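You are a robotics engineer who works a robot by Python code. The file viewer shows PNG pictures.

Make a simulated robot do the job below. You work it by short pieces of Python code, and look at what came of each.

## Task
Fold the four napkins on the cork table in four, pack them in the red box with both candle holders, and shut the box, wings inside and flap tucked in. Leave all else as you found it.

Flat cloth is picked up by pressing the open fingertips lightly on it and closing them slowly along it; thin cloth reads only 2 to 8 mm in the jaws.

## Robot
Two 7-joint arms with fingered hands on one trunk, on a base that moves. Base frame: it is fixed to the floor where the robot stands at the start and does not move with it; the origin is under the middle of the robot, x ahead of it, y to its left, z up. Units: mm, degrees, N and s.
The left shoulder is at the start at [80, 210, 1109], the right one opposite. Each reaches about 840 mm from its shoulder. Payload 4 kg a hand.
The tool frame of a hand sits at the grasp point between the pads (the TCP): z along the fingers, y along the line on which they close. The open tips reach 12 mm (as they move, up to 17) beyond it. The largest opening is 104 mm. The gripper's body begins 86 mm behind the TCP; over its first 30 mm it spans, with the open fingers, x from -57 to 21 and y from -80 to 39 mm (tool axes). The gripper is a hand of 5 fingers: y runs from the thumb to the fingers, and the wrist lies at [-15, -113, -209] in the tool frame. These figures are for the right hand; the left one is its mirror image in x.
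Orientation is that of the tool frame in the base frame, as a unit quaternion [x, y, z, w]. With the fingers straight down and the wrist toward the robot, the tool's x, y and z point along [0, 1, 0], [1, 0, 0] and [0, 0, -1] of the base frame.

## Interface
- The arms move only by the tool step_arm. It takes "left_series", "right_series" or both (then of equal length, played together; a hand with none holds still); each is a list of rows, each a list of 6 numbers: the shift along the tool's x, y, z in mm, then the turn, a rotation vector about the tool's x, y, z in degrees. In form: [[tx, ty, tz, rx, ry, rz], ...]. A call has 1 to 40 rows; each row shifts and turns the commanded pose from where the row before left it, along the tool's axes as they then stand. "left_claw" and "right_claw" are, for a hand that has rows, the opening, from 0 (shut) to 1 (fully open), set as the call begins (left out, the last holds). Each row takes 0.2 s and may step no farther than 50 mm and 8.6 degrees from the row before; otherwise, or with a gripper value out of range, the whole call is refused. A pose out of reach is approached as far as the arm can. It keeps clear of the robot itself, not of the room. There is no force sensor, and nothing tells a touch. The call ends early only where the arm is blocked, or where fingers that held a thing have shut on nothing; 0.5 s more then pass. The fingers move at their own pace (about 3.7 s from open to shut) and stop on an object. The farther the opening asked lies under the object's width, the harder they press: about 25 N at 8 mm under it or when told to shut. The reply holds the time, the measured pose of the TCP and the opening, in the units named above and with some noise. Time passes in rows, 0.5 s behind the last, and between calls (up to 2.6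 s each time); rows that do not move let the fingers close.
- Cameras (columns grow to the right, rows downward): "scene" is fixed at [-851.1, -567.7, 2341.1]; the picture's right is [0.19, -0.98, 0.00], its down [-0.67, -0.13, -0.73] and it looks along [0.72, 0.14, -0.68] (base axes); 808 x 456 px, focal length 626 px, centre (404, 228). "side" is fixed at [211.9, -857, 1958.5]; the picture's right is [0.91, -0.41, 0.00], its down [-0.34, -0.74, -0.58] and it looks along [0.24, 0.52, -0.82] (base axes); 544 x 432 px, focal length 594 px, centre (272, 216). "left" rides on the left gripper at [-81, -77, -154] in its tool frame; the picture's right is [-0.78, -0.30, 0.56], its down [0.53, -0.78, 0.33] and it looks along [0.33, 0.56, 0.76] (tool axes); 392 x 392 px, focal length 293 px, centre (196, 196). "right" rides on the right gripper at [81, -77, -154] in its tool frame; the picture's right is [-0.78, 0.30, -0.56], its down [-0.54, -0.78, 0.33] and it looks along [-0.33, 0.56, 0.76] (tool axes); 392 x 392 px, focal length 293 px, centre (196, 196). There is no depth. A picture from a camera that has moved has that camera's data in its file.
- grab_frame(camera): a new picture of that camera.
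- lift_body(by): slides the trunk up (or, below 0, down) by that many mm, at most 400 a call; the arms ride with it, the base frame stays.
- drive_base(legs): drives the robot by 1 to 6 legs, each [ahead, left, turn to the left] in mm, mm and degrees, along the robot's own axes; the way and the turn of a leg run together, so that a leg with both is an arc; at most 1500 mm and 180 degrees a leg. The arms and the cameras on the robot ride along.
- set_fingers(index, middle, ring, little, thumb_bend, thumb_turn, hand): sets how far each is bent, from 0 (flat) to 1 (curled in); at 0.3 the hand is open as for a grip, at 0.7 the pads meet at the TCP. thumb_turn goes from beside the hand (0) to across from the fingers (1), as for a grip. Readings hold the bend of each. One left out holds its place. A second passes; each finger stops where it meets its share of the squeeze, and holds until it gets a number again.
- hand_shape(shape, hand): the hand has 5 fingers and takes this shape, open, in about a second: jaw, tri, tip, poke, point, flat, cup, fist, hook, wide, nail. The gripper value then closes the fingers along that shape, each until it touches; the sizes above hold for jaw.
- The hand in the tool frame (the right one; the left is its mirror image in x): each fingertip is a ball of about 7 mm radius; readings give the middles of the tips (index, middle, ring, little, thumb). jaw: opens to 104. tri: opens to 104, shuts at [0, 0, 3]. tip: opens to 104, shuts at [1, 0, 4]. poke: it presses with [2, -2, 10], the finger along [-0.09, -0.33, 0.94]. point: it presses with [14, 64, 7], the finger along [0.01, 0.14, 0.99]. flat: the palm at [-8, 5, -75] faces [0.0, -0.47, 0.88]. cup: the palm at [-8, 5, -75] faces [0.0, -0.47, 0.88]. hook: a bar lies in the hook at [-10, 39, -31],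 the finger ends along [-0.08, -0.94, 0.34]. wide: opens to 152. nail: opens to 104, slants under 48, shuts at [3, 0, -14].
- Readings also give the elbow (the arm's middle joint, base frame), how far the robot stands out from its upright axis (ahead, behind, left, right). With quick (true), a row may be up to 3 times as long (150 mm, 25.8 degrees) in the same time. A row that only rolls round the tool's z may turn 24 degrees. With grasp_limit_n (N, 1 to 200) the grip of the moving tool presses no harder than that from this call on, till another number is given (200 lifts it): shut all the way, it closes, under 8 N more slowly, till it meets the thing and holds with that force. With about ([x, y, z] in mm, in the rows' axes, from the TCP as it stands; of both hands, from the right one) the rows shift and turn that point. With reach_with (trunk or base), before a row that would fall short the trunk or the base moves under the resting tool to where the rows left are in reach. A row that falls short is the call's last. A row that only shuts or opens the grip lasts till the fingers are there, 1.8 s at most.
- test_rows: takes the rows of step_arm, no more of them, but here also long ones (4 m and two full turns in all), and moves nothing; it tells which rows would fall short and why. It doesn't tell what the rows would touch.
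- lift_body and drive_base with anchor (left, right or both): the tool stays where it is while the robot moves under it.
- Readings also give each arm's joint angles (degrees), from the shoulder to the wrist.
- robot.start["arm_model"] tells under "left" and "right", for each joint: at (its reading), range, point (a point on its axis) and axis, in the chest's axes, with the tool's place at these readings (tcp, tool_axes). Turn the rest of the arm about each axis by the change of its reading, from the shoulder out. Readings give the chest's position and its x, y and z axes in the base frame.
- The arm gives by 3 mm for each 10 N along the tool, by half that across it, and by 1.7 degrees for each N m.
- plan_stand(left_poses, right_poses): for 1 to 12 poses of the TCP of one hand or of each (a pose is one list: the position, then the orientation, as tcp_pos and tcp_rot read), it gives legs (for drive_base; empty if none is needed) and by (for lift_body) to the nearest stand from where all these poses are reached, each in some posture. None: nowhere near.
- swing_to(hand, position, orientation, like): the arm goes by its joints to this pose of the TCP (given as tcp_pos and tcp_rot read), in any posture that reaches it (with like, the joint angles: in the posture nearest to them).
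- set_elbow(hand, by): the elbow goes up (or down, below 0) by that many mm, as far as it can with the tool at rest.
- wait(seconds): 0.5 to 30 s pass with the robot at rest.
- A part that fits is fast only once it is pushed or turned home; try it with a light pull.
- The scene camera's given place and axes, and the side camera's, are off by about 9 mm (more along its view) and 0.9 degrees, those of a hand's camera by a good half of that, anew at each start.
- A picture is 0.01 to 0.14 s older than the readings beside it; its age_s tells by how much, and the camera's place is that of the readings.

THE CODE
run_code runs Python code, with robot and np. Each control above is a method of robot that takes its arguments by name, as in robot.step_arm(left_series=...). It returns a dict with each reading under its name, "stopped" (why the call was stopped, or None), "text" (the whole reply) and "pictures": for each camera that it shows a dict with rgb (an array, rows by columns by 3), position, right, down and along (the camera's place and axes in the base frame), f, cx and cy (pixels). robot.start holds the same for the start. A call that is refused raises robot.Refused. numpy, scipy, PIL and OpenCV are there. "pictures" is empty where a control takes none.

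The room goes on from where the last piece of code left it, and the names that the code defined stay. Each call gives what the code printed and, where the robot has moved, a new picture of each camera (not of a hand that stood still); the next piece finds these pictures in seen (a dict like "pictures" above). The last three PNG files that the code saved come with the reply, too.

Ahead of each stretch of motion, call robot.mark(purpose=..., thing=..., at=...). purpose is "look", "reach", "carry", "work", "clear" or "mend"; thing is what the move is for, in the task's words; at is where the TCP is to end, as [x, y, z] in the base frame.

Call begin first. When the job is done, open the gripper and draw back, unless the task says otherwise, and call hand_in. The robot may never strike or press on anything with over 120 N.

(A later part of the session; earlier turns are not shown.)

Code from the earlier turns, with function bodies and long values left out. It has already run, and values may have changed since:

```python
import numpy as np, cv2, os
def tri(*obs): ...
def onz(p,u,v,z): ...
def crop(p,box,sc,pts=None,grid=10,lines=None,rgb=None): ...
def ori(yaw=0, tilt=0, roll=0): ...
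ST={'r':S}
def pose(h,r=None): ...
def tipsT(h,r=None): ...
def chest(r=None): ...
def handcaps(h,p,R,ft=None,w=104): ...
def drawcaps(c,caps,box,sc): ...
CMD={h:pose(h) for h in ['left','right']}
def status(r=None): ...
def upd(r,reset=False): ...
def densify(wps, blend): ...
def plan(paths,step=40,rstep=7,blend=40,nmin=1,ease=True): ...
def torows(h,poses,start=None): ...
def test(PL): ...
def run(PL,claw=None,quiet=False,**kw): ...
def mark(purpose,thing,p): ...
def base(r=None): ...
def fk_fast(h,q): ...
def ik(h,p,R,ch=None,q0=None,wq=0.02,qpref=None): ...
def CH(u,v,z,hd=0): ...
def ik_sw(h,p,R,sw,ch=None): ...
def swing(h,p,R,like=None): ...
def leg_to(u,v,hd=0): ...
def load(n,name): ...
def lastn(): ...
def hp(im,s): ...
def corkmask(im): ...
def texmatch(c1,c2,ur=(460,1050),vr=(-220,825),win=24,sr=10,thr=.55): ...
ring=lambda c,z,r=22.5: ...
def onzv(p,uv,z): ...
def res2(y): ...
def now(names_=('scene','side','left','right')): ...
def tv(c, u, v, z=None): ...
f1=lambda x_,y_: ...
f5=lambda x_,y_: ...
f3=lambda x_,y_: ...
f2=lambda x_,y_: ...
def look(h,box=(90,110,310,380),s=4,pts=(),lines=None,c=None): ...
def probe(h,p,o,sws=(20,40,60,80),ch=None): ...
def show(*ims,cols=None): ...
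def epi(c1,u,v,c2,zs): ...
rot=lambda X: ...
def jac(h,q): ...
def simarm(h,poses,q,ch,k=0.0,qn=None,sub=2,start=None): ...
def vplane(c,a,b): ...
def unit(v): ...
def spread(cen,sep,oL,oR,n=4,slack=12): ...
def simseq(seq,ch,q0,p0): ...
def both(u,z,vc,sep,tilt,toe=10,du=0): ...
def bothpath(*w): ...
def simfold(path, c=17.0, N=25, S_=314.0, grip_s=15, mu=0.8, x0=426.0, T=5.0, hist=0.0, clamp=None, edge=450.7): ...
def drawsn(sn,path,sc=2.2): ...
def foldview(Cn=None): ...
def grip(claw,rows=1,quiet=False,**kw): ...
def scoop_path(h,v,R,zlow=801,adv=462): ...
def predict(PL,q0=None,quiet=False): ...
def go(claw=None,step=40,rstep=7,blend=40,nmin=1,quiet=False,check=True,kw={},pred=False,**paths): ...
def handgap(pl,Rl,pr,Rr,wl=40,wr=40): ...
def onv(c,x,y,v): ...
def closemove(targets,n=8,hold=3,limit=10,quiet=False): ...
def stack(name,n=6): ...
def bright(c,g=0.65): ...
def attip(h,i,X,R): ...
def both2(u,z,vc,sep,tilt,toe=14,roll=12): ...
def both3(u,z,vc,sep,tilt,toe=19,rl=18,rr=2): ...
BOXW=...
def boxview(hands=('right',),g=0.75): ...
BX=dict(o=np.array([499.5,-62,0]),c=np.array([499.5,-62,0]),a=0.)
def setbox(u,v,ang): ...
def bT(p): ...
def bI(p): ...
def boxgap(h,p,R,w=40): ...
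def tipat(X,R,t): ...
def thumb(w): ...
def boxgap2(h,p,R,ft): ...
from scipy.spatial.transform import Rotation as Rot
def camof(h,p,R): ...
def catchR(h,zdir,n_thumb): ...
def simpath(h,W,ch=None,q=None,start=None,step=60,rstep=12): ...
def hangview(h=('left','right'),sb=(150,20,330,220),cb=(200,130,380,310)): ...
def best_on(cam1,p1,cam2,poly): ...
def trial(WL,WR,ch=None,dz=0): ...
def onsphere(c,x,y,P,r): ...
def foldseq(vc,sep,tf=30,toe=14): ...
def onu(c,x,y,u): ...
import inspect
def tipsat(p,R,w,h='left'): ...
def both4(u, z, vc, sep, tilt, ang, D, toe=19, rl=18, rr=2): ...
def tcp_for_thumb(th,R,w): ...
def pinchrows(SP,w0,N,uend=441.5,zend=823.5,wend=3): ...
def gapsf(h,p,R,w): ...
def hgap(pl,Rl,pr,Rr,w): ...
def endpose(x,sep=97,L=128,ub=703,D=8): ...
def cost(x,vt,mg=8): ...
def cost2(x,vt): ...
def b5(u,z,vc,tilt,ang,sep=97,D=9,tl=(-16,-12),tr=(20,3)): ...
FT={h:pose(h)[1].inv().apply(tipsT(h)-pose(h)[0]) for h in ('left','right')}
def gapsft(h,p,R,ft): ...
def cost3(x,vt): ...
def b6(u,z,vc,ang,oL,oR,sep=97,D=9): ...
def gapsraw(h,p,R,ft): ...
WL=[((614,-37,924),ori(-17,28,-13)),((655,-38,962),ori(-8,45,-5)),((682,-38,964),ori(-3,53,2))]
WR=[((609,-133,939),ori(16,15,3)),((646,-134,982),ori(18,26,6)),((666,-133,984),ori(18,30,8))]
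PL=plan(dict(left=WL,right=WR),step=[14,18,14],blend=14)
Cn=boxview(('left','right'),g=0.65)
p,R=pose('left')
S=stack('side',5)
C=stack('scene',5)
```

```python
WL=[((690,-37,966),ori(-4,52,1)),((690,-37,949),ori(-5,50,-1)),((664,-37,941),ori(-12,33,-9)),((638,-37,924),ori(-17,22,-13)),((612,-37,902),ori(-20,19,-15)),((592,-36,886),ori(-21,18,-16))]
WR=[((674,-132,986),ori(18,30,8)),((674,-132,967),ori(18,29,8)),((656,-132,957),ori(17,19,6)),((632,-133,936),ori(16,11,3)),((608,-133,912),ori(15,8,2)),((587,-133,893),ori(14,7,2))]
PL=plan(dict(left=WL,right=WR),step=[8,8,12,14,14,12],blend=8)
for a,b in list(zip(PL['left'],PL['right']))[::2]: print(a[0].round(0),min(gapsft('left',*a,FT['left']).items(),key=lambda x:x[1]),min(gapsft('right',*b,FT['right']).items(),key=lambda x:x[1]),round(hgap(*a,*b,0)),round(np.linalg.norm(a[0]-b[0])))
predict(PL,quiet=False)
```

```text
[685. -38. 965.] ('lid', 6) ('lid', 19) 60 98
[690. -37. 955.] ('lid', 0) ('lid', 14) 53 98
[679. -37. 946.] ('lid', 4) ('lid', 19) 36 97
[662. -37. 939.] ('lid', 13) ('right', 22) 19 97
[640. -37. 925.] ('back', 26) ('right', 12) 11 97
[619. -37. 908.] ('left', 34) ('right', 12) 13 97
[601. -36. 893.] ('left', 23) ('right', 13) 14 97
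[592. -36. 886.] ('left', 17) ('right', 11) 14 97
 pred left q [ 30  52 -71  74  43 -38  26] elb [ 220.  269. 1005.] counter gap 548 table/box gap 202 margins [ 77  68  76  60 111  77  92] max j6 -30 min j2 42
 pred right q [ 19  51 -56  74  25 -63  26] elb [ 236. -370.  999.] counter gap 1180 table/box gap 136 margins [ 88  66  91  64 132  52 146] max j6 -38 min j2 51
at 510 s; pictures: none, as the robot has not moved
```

```python
WL[0]=((688,-37,966),WL[0][1]);WL[1]=((688,-37,949),WL[1][1])
mark('carry','grey napkin',(590,-85,890))
go(left=WL,right=WR,step=[8,8,12,14,14,12],blend=8)
Cn=boxview(('left','right'),g=0.65)
S=stack('side',4)
```

```text
t=513.8 stopped=None base [-56. -76.] hd 0.1 chest z 1197
  left [592.  -35.3 886.4] [-21.1  18.1 -16.1] w 1.3 err [0.  0.7 0.4] elb [ 217.  271. 1009.] q [ 31  52 -73  74  43 -37  27]
  right [ 585.6 -131.8  894.1] [14.3  7.   2. ] w 0.0 err [-1.4  1.2  1.1] elb [ 234. -371.  998.] q [ 19  51 -56  75  25 -63  26]
at 514 s; pictures: scene, right, left, side, v194.png
```

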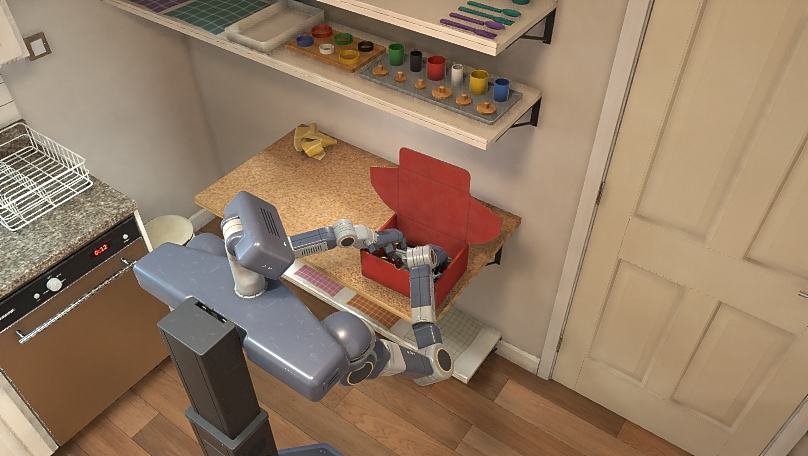

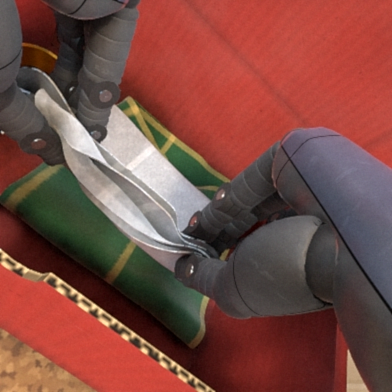

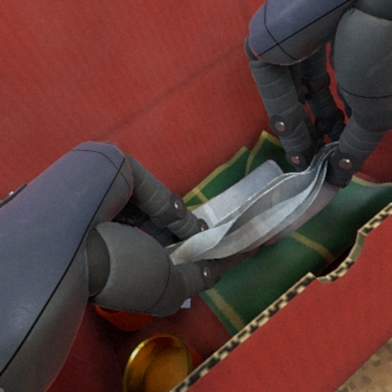

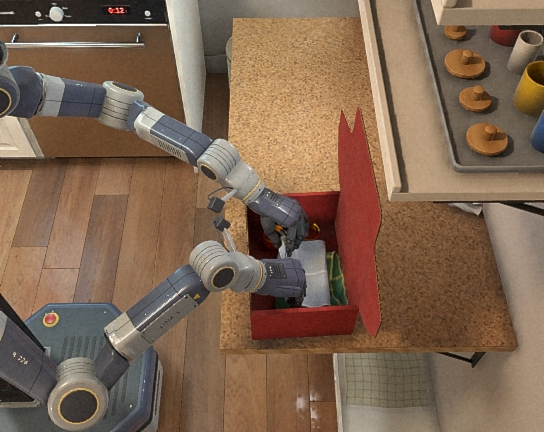

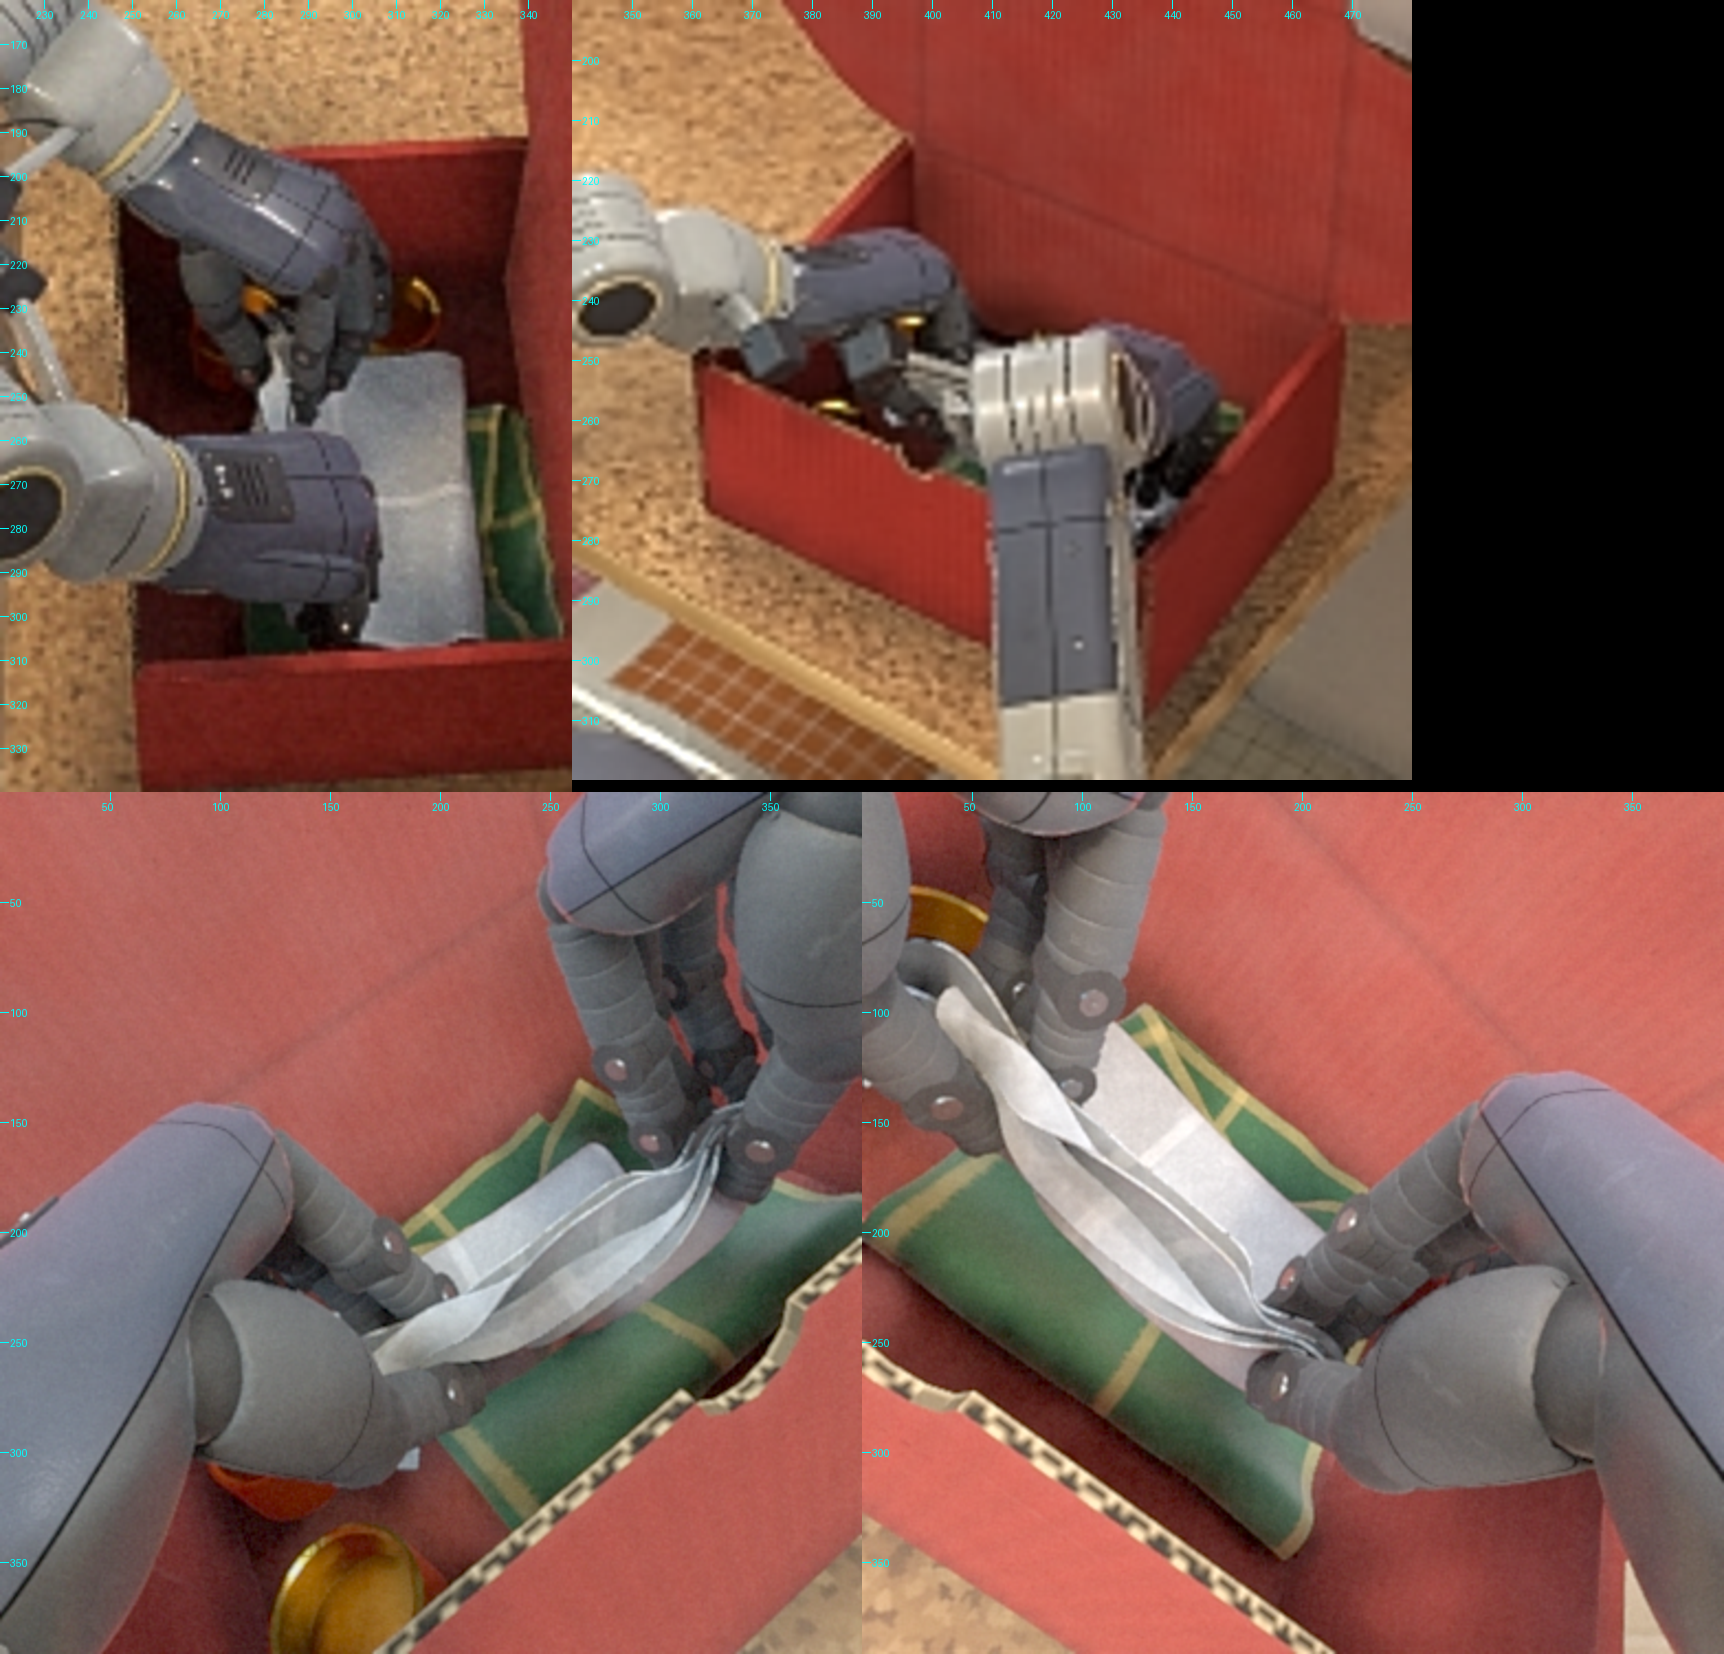

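```python
for p in [(325,241),(327.5,272),(329.7,303)]: print(onz(S,*p,840).round(0))
WL=[((590,-36,886),ori(-21,18,-16)),((584,-36,900),ori(-21,18,-16)),((572,-35,935),ori(-20,21,-14)),((555,-30,1010),ori(-16,26,-10))]
WR=[((585,-133,892),ori(14,7,2)),((580,-133,905),ori(15,9,2)),((570,-134,940),ori(16,15,2)),((555,-139,1012),ori(16,24,3))]
for (a,Ra),(b,Rb) in zip(WL,WR):
    print({k:round(v) for k,v in gapsf('left',a,Ra,36).items()},{k:round(v) for k,v in gapsf('right',b,Rb,36).items()},round(hgap(a,Ra,b,Rb,36)))
```

```text
[677.  14. 840.]
[677. -64. 840.]
[ 677. -138.  840.]
{'front': 16, 'left': 17, 'right': 137, 'back': 70, 'lid': 74, 'floor': 45} {'front': 14, 'left': 160, 'right': 12, 'back': 81, 'lid': 84, 'floor': 55} 14
{'front': 14, 'left': 26, 'right': 137, 'back': 76, 'lid': 79, 'floor': 59} {'front': 9, 'left': 171, 'right': 16, 'back': 87, 'lid': 90, 'floor': 67} 15
{'front': 13, 'left': 51, 'right': 139, 'back': 94, 'lid': 95, 'floor': 93} {'front': 14, 'left': 176, 'right': 25, 'back': 105, 'lid': 104, 'floor': 100} 16
{'front': 53, 'left': 94, 'right': 166, 'back': 136, 'lid': 117, 'floor': 166} {'front': 54, 'left': 196, 'right': 72, 'back': 144, 'lid': 124, 'floor': 168} 14
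at 514 s; pictures: none, as the robot has not moved
```

```python
WR[0]=((587,-133,892),WR[0][1]);WR[1]=((584,-133,905),WR[1][1]);WR[2]=((572,-134,940),WR[2][1])
WL[0]=((591,-36,885),WL[0][1]);WL[1]=((585,-36,900),WL[1][1])
mark('clear','grey napkin',(555,-85,1010))
PL=plan(dict(left=WL[1:],right=WR[1:]),step=[7,14,24],blend=10)
PL={h:[(CMD[h][0]+(np.array(W_[0][0])-CMD[h][0])*k/5,CMD[h][1]) for k in range(1,6)]+PL[h] for h,W_ in (('left',WL),('right',WR))}
run(PL,{'left':0.33,'right':0.33})
Cn=boxview(('left','right'),g=0.7)
```

```text
t=519.0 stopped=None base [-56. -76.] hd 0.1 chest z 1196
  left [ 555.5  -29.5 1010.9] [-16.   26.1 -10.1] w 34.9 err [0.5 0.5 0.9] elb [ 218.  284. 1019.] q [ 33  55 -68  98  23 -57  44]
  right [ 554.1 -138.  1013.2] [16.  24.   2.9] w 33.6 err [-0.9  1.   1.2] elb [ 211. -395.  987.] q [ 27  48 -54  99  20 -66  28]
at 519 s; pictures: scene, right, left, side, v195.png
```

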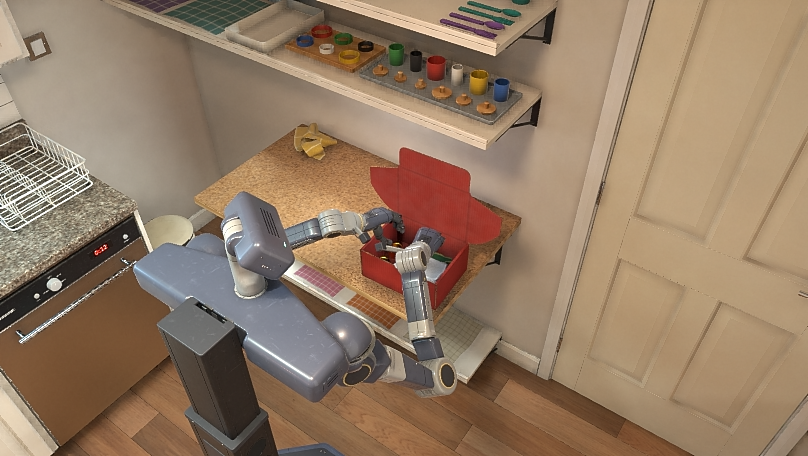

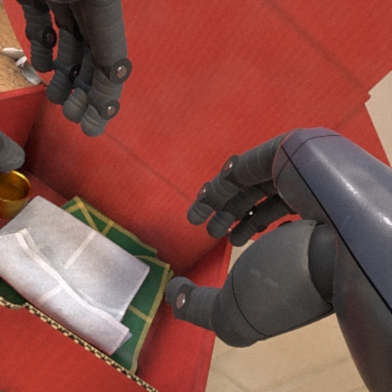

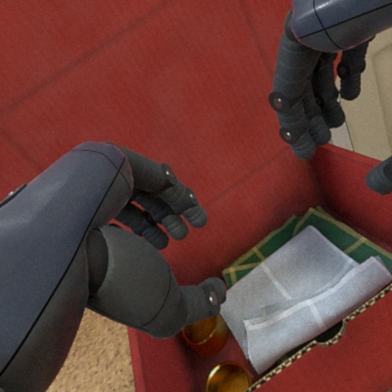

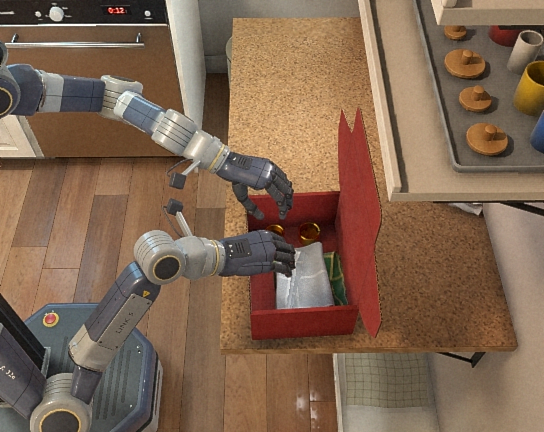

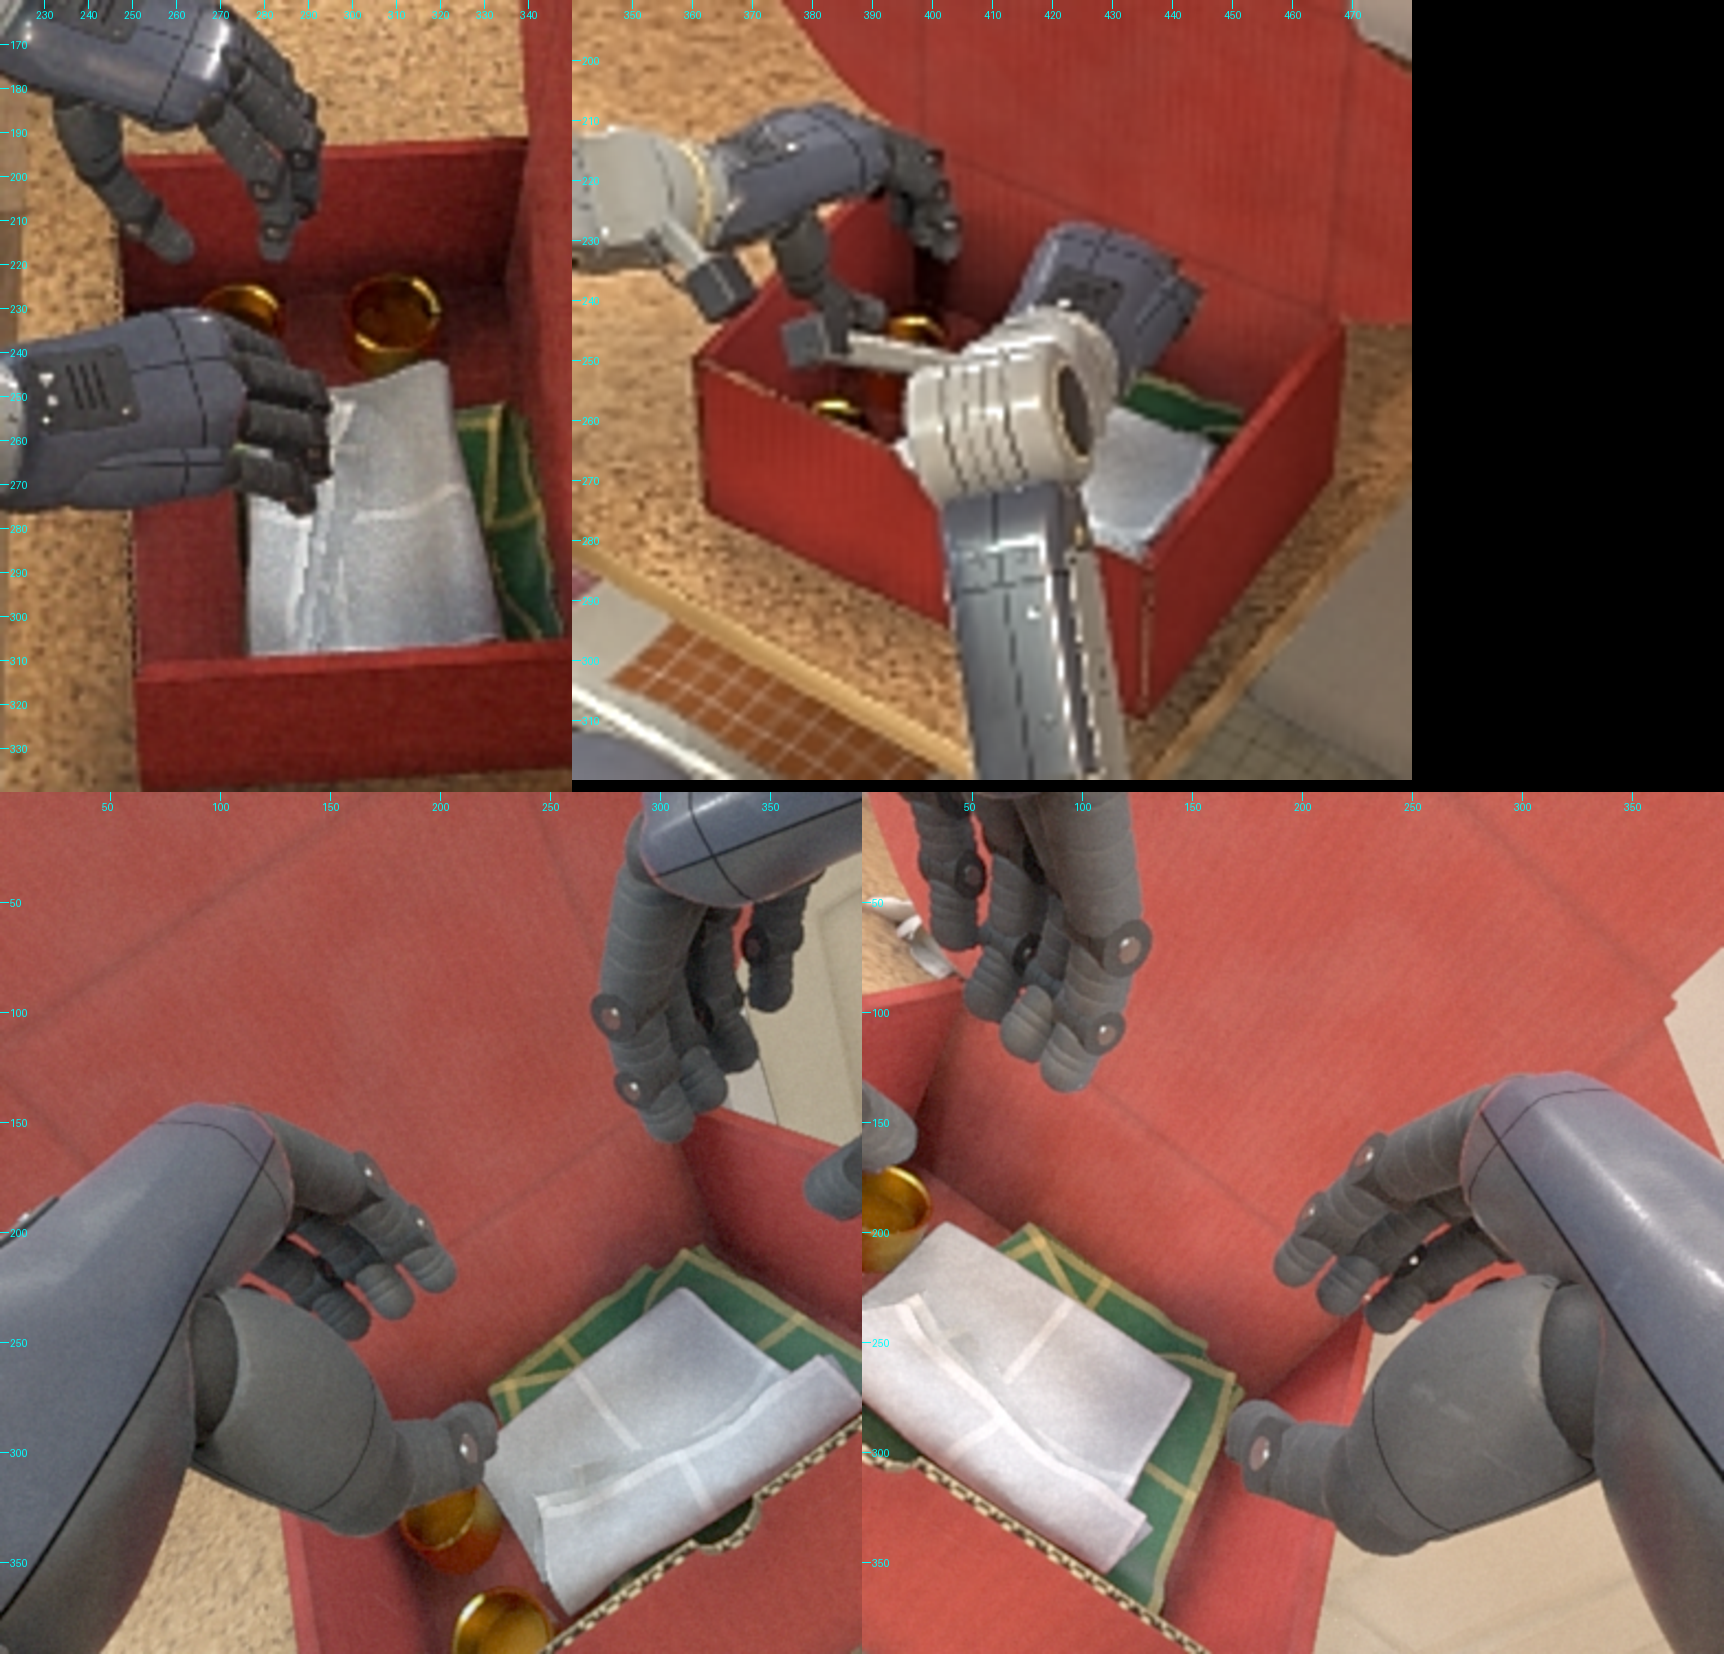

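```python
cL=stack('left',5);cR=stack('right',5);S=stack('side',5)
show(crop(bright(cL,.8),(205,200,392,385),5.2,grid=10),crop(bright(cR,1),(0,185,187,370),5.2,grid=10))
```

```text
at 519 s; pictures: v196.png
```

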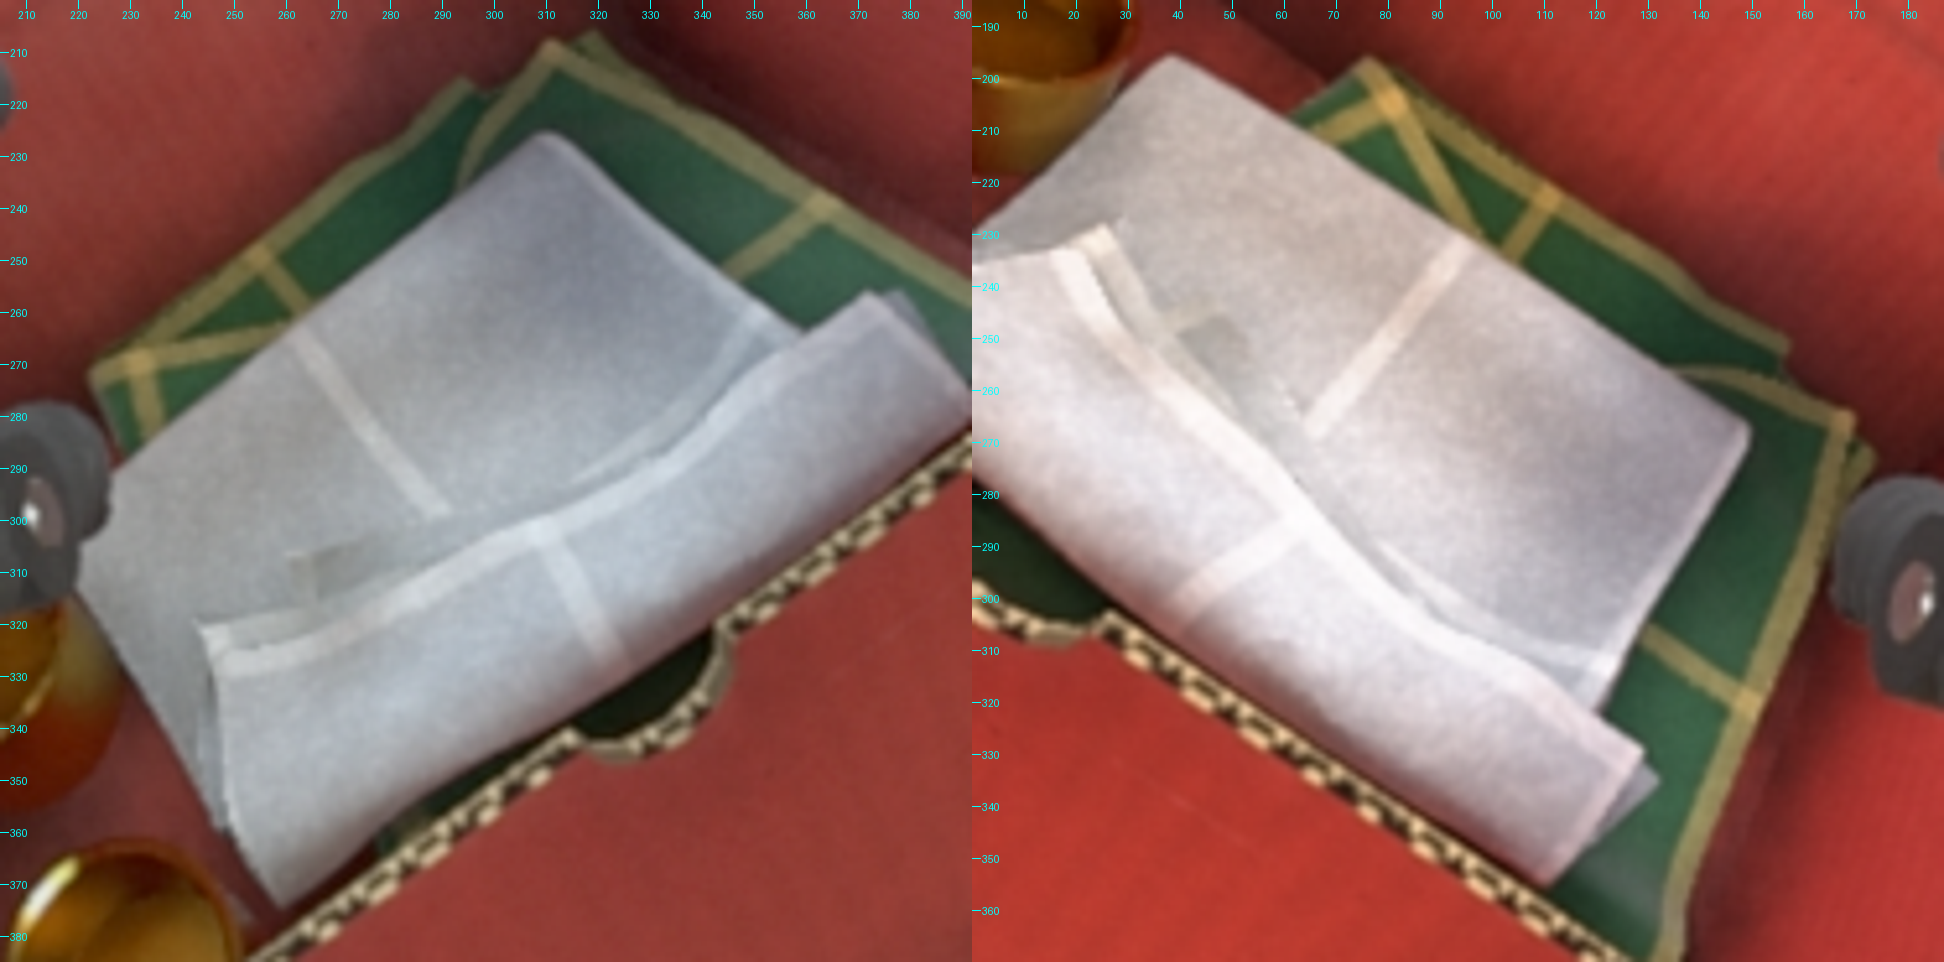

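```python
M={'lip L outer':((247,326),(17,233.5)),'lip L 2nd':((243,319.5),(25.5,228)),'inner corner':((261,307),(46,241.5)),'lip mid':((308,302.5),(62,285)),'lip R':((372,256),(129,329)),'lip R2':((378,256),(132,335)),
'stripe at flap':((289,298.5),(66,267.5)),'stripe closed':((263,262),(95,231)),'closed R':((310,225),(149.5,268)),'cross R':((351,259),(123,312)),'green TL':((231,269),(81,204)),'green R stripe':((363,239),(149,320)),'green lip':((254,248),(111,223)),'fold R':((392,278),(110,355))}
for k,(a,b) in M.items():
    X,e=tri((cL,*a),(cR,*b));print('%-15s'%k,X.round(1),e)
for p in [(276,285),(277,305)]: print(onz(S,*p,848).round(0))
```

```text
lip L outer     [603.8 -16.  853.9] [0.8, 0.8]
lip L 2nd       [617.8 -14.5 848.2] [0.3, 0.3]
inner corner    [619.8 -38.5 847.6] [0.3, 0.3]
lip mid         [591.2 -81.8 851. ] [0.2, 0.2]
lip R           [ 586.4 -156.9  866.1] [0.6, 0.6]
lip R2          [ 589.1 -164.3  857.2] [0.8, 0.8]
stripe at flap  [623.3 -70.1 828.9] [0.5, 0.5]
stripe closed   [650.4 -68.6 871.2] [0.3, 0.3]
closed R        [ 673.1 -144.1  855.8] [0.1, 0.1]
cross R         [ 605.7 -145.6  852.8] [0.8, 0.8]
green TL        [683.1 -31.4 857.2] [0.3, 0.3]
green R stripe  [ 628.3 -177.7  838.4] [0.4, 0.4]
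green lip       [701.3 -71.8 847.1] [0.5, 0.5]
fold R          [ 563.7 -155.9  855.2] [0.1, 0.1]
[566. -99. 848.]
[ 567. -145.  848.]
at 519 s; pictures: none, as the robot has not moved
```

```python
show(crop(bright(S,1),(268,235,350,312),12,grid=5))
for p in [(289,298.5),(281,288),(272,275),(265,265)]:
    print(p,best_on(cL,p,cR,[(66,267.5),(74,256),(84,243),(95,231)]))
```

```text
(289, 298.5) ((array([623.3, -70.1, 828.9]), [0.5, 0.5]), array([ 66. , 267.5]))
(281, 288) ((array([629.4, -69.1, 843.1]), [0.1, 0.1]), array([ 73.4, 256.8]))
(272, 275) ((array([636.4, -68.6, 860.7]), [0.1, 0.1]), array([ 83.3, 243.9]))
(265, 265) ((array([647.1, -68.5, 868.4]), [0.1, 0.1]), array([ 92. , 234.3]))
at 519 s; pictures: v197.png
```

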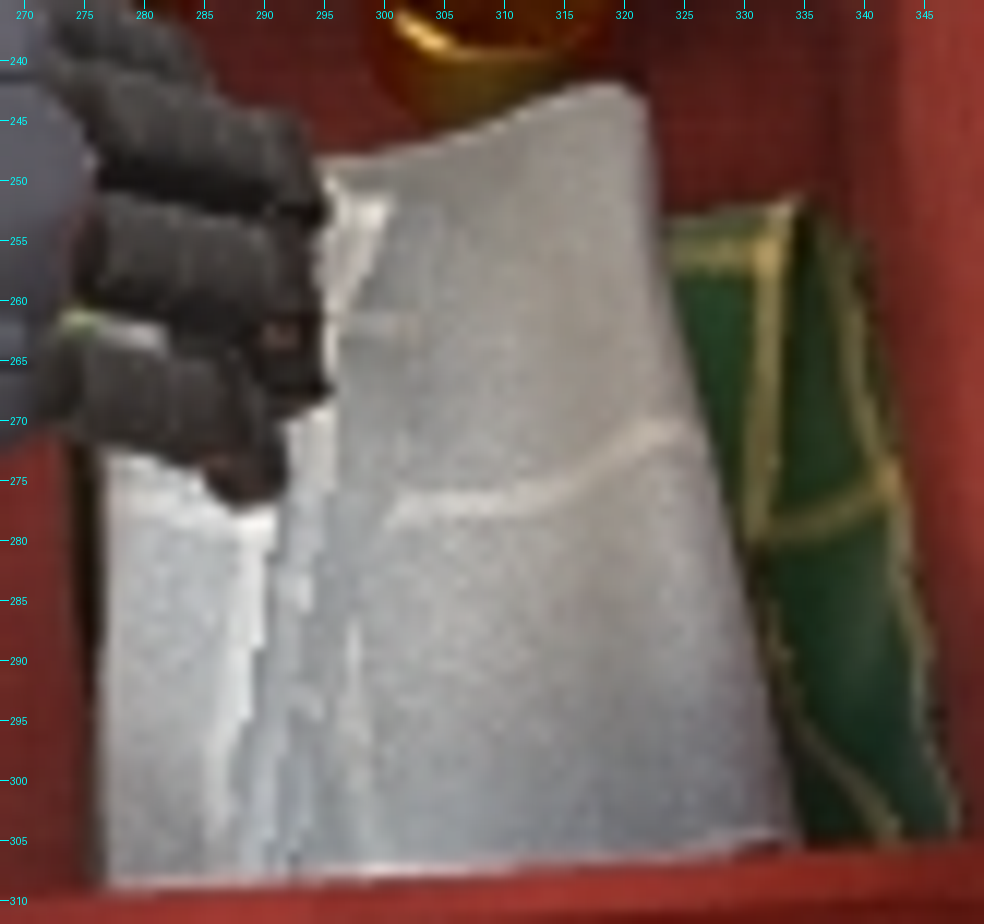

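```python
for p in [(301,277.6),(306,277),(312,276.5),(318,273.7),(324,271)]: print(p,onv(S,*p,-69.5).round(1))
print('left edge',[onv(S,*p,0).round(0).tolist() for p in [(296,248),(305,246.7),(319,242)]])
qR=np.array(ST['r']['right_joint angles'],float)
for o in [(60,0,0),(75,0,0),(90,0,0),(80,5,12),(90,8,15)]:
    R=ori(*o);W=[((600,-80,1000),ori(o[0]*0.8,o[1]+8,o[2])),((630,-75,930),R),((630,-75,856),R),((545,-75,856),R)]
    Qs,E,mg,err=simpath('right',W,chest())
    print(o,Qs[-1].round(0),E[-1].round(0),mg.round(0),round(err),'x',R.apply([1,0,0]).round(2),'z',R.apply([0,0,1]).round(2),{k:round(v) for k,v in gapsf('right',(545,-75,856),R,104).items()})
```

```text
(301, 277.6) [620.7 -69.5 825.5]
(306, 277) [631.4 -69.5 828. ]
(312, 276.5) [644.2 -69.5 829.9]
(318, 273.7) [656.4 -69.5 841.9]
(324, 271) [668.4 -69.5 853.3]
left edge [[612.0, 0.0, 835.0], [632.0, 0.0, 840.0], [661.0, 0.0, 859.0]]
(60, 0, 0) [ 15.  58. -61.  59.  65. -61. -29.] [ 264. -362. 1029.] [ 82.  51.  86.  25.  89.  50. 126.] 0 x [-0.87  0.5   0.  ] z [ 0.  0. -1.] {'front': -9, 'left': 74, 'right': 52, 'back': 89, 'lid': 102, 'floor': 21}
(75, 0, 0) [ 11.  62. -60.  50.  77. -66. -51.] [ 278. -351. 1045.] [80. 42. 87.  0. 77. 45. 96.] 0 x [-0.97  0.26  0.  ] z [ 0.  0. -1.] {'front': 2, 'left': 69, 'right': 50, 'back': 98, 'lid': 102, 'floor': 21}
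(90, 0, 0) [  7.  68. -65.  37.  92. -72. -71.] [ 297. -334. 1074.] [79. 34. 82.  0. 64. 34. 69.] 0 x [-1.  0.  0.] z [ 0.  0. -1.] {'front': 7, 'left': 68, 'right': 51, 'back': 101, 'lid': 101, 'floor': 21}
(80, 5, 12) [107. -54. -36.  78. -59. 115. 108.] [ -56.  -22. 1070.] [ 0.  3. 38.  0.  0.  0. 12.] 305 x [-0.96  0.17  0.21] z [-0.19  0.12 -0.97] {'front': 8, 'left': 68, 'right': 28, 'back': 86, 'lid': 85, 'floor': 17}
(90, 8, 15) [ 107.  -66.  147.  134.  164. -115.  172.] [  76. -160.  926.] [0. 0. 0. 0. 0. 0. 0.] 700 x [-0.97  0.    0.26] z [-0.26  0.14 -0.96] {'front': 17, 'left': 68, 'right': 22, 'back': 83, 'lid': 54, 'floor': 14}
at 519 s; pictures: none, as the robot has not moved
```

```python
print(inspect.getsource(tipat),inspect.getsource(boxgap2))
TIP=np.array((13.6,61.7,0.3))
q0={h:np.array(ST['r'][h+'_joint angles'],float) for h in ('left','right')}
Rpre=ori(50,5,0);ppre=np.array((520,-55,1010))-Rpre.apply(TIP)
LW=((440,200,1080),ori(-10,25,0))
q1,P1=simseq([('pre',dict(left=[LW],right=[(ppre,Rpre)]))],chest(),q0,dict(CMD))
sh=np.array([110,0,0.]);ch2=(chest()[0]+sh,chest()[1]);P2={h:(P1[h][0]+sh,P1[h][1]) for h in P1}
def tp(X,o): R=ori(*o);return (np.array(X,float)-R.apply(TIP),R)
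W=[tp((636,-52,920),(72,-6,-10)),tp((636,-52,839),(76,-8,-10)),tp((590,-54,839),(80,-6,-2)),tp((550,-56,840),(82,-5,5)),tp((545,-56,870),(82,-3,5)),tp((560,-50,1010),(60,5,0))]
simseq([('down',dict(right=W[:2])),('stroke',dict(right=W[2:4])),('up',dict(right=W[4:]))],ch2,q1,P2)
ftp=np.array([TIP,[-10,0,-22],[-27,0,-24],[-43,0,-32],[-5,-20,-20]])
for p,R in W: print(p.round(0),gapsft('right',p,R,ftp))
```

```text
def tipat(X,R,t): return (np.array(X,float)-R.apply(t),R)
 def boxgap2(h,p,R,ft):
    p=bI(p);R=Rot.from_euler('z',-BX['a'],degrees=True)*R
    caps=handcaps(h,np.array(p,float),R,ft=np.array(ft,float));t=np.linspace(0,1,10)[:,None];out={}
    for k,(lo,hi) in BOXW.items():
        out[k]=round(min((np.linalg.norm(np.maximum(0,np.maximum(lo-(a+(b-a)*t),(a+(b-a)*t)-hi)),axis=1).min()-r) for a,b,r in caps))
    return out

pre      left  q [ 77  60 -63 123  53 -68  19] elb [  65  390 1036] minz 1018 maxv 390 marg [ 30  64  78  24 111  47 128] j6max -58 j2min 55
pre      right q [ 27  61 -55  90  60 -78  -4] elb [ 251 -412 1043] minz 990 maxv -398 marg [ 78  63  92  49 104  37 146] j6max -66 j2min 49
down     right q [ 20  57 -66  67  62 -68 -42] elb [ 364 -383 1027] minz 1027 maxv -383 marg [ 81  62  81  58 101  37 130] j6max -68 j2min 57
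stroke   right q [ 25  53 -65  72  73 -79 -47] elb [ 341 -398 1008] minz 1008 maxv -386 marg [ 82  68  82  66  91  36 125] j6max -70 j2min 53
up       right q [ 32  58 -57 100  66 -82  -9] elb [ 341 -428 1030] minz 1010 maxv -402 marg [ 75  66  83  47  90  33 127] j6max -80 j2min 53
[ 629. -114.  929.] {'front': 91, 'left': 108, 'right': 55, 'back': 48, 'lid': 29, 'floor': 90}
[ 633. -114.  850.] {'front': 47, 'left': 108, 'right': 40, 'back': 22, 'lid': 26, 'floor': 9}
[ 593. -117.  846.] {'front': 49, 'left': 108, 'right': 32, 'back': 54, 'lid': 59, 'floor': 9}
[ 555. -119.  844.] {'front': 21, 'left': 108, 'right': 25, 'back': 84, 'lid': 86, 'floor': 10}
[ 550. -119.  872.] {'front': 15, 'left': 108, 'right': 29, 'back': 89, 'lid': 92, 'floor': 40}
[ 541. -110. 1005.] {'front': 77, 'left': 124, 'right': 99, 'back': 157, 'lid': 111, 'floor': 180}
at 519 s; pictures: none, as the robot has not moved
```

```python
mark('mend','grey napkin',(633,-114,850))
go(left=[((470,150,1060),ori(-10,25,0))],right=[(ppre,Rpre)],step=36,pred=True)
upd(robot.hand_shape(shape='point',hand='right'),True)
upd(robot.drive_base(legs=[leg_to(54,-76,0)]),True);status()
p,R=pose('right');ftp=R.inv().apply(tipsT('right')-p);print(ftp.round(0))
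Cn=boxview(('right',),g=0.8)
```

```text
pred left q [ 66  58 -67 120  40 -68  28] elb [ 112.  374. 1030.] counter gap 450 table/box gap 235 margins [ 41  66  78  27 124  47 128] max j6 -58 min j2 55
 pred right q [ 27  61 -55  90  60 -78  -4] elb [ 251. -412. 1043.] counter gap 1209 table/box gap 152 margins [ 78  63  92  49 104  37 147] max j6 -66 min j2 49
t=521.6 stopped=None base [-56. -76.] hd 0.1 chest z 1197
  left [ 470.2  150.8 1060.4] [-10.2  25.2  -0.2] w 34.9 err [0.2 0.8 0.4] elb [ 106.  373. 1030.] q [ 67  58 -67 121  41 -68  27]
  right [ 490.  -110.3 1005.3] [49.8  5.  -0.2] w 33.6 err [-0.9  0.6  0.4] elb [ 250. -414. 1042.] q [ 26  61 -55  91  59 -79  -4]
t=525.1 stopped=None base [ 54. -77.] hd -0.2 chest z 1197
  left [ 580.   148.8 1060.4] [-10.3  25.2  -0.2] w 34.9 err [0. 0. 0.] elb [ 217.  372. 1030.] q [ 67  58 -67 121  41 -68  27]
  right [ 598.8 -111.9 1005.4] [49.7  5.  -0.2] w 0.0 err [0. 0. 0.] elb [ 358. -414. 1042.] q [ 26  61 -55  91  59 -79  -3]
[[ 14.  62.   0.]
 [ -9.  -7. -58.]
 [-25. -10. -63.]
 [-37. -10. -67.]
 [ 18.  31. -27.]]
scaled 0.875
at 525 s; pictures: scene, right, left, side, v198.png
```

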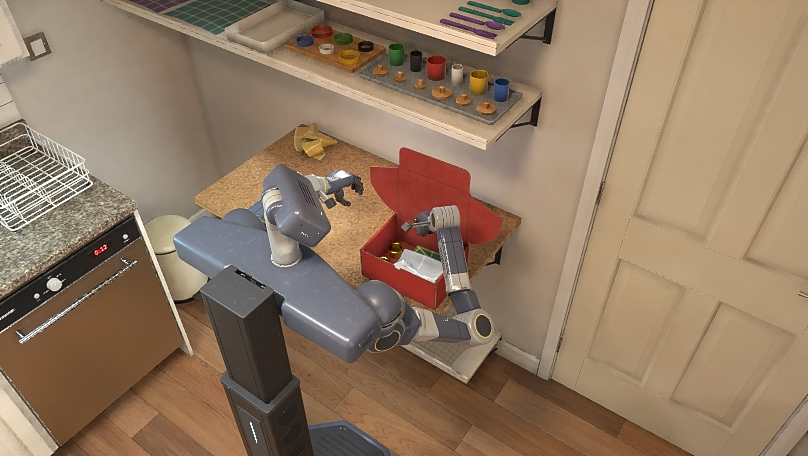

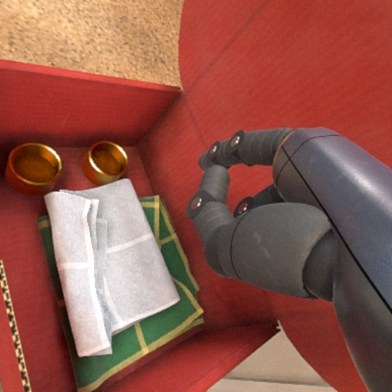

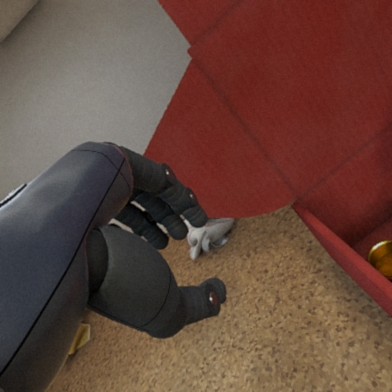

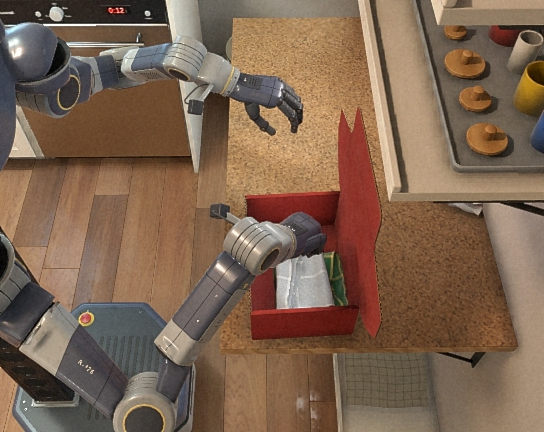

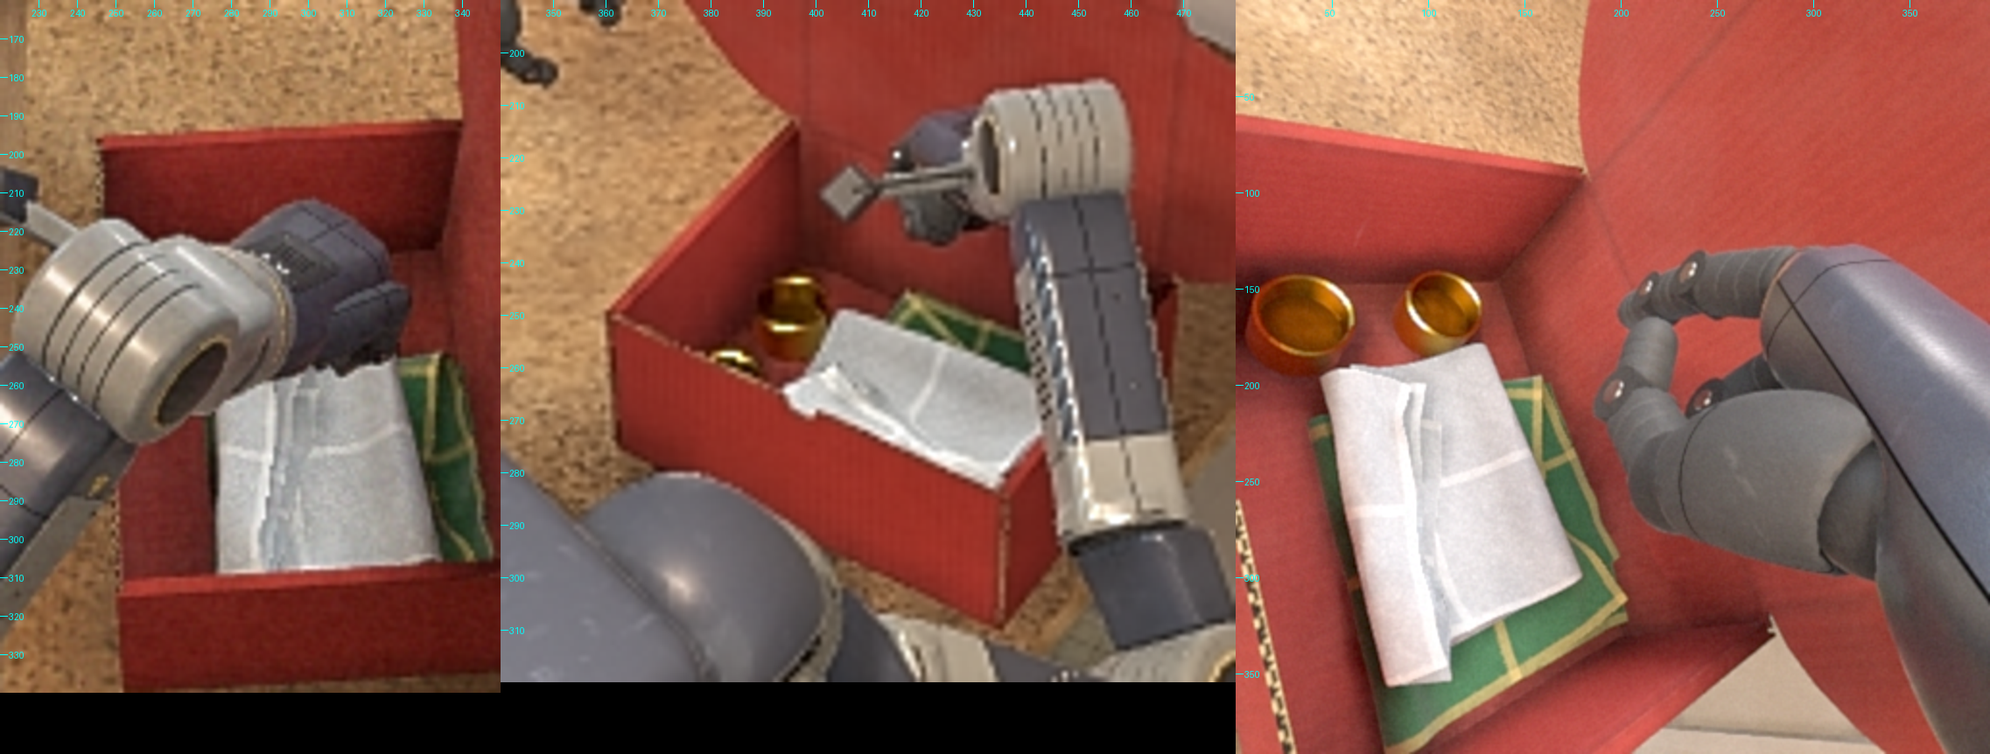

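```python
cR2=stack('right',4);S=stack('side',4)
print(tri((cR2,108,253),(S,301,277.6)),tri((cR2,108,253),(cL,289,298.5)),tri((cR2,108,253),(cR,66,267.5)))
print(tri((cR2,150,235),(S,324,271)),tri((cR2,150,235),(cL,263,262)))
print(tri((cR2,106.5,219),(cL,261,307)),tri((cR2,90,266),(cL,308,302.5)))
for p,R in W: print(p.round(0),gapsft('right',p,R,ftp))
```

```text
(array([620.1, -73.7, 833. ]), [0.2, 0.2]) (array([624.6, -71.4, 824.7]), [1.4, 1.4]) (array([620.4, -72.2, 832.9]), [1.7, 1.7])
(array([669. , -65.9, 846.6]), [0.2, 0.2]) (array([659.7, -69.1, 861.1]), [0.2, 0.2])
(array([623.6, -38.2, 842.3]), [0.2, 0.2]) (array([594.8, -83.5, 844.3]), [1.4, 1.4])
[ 629. -114.  929.] {'front': 88, 'left': 108, 'right': 65, 'back': 66, 'lid': 29, 'floor': 90}
[ 633. -114.  850.] {'front': 47, 'left': 108, 'right': 41, 'back': 22, 'lid': 26, 'floor': 9}
[ 593. -117.  846.] {'front': 49, 'left': 108, 'right': 32, 'back': 54, 'lid': 59, 'floor': 9}
[ 555. -119.  844.] {'front': 20, 'left': 108, 'right': 25, 'back': 84, 'lid': 86, 'floor': 10}
[ 550. -119.  872.] {'front': 15, 'left': 108, 'right': 29, 'back': 89, 'lid': 92, 'floor': 40}
[ 541. -110. 1005.] {'front': 78, 'left': 123, 'right': 122, 'back': 157, 'lid': 111, 'floor': 180}
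at 525 s; pictures: none, as the robot has not moved
```

```python
W=[tp((636,-54,900),(73,-6,-10)),tp((636,-55,840),(76,-8,-10)),tp((595,-57,840),(80,-6,-2)),tp((556,-59,841),(82,-5,5)),tp((545,-59,852),(82,-4,5)),tp((548,-59,885),(80,-2,3))]
mark('mend','grey napkin',W[-1][0])
go(right=W,step=[28,16,10,10,9,14],blend=6,pred=True)
Cn=boxview(('right',),g=0.8)
```

```text
pred right q [ 28  53 -63  79  73 -81 -42] elb [ 333. -411. 1011.] counter gap 1203 table/box gap 53 margins [ 79  63  82  58  90  34 124] max j6 -68 min j2 53
t=529.5 stopped=None base [ 54. -77.] hd -0.2 chest z 1197
  left [ 580.3  148.8 1060.3] [-10.3  25.2  -0.2] w 34.9 err [ 0.3  0.  -0.1] elb [ 217.  372. 1030.] q [ 67  58 -67 120  41 -68  27]
  right [ 550.9 -122.5  886.9] [80.1 -2.1  2.8] w 0.0 err [ 0.1 -0.4  0.2] elb [ 331. -410. 1008.] q [ 28  53 -62  80  72 -81 -42]
scaled 0.875
at 530 s; pictures: scene, right, side, v199.png
```

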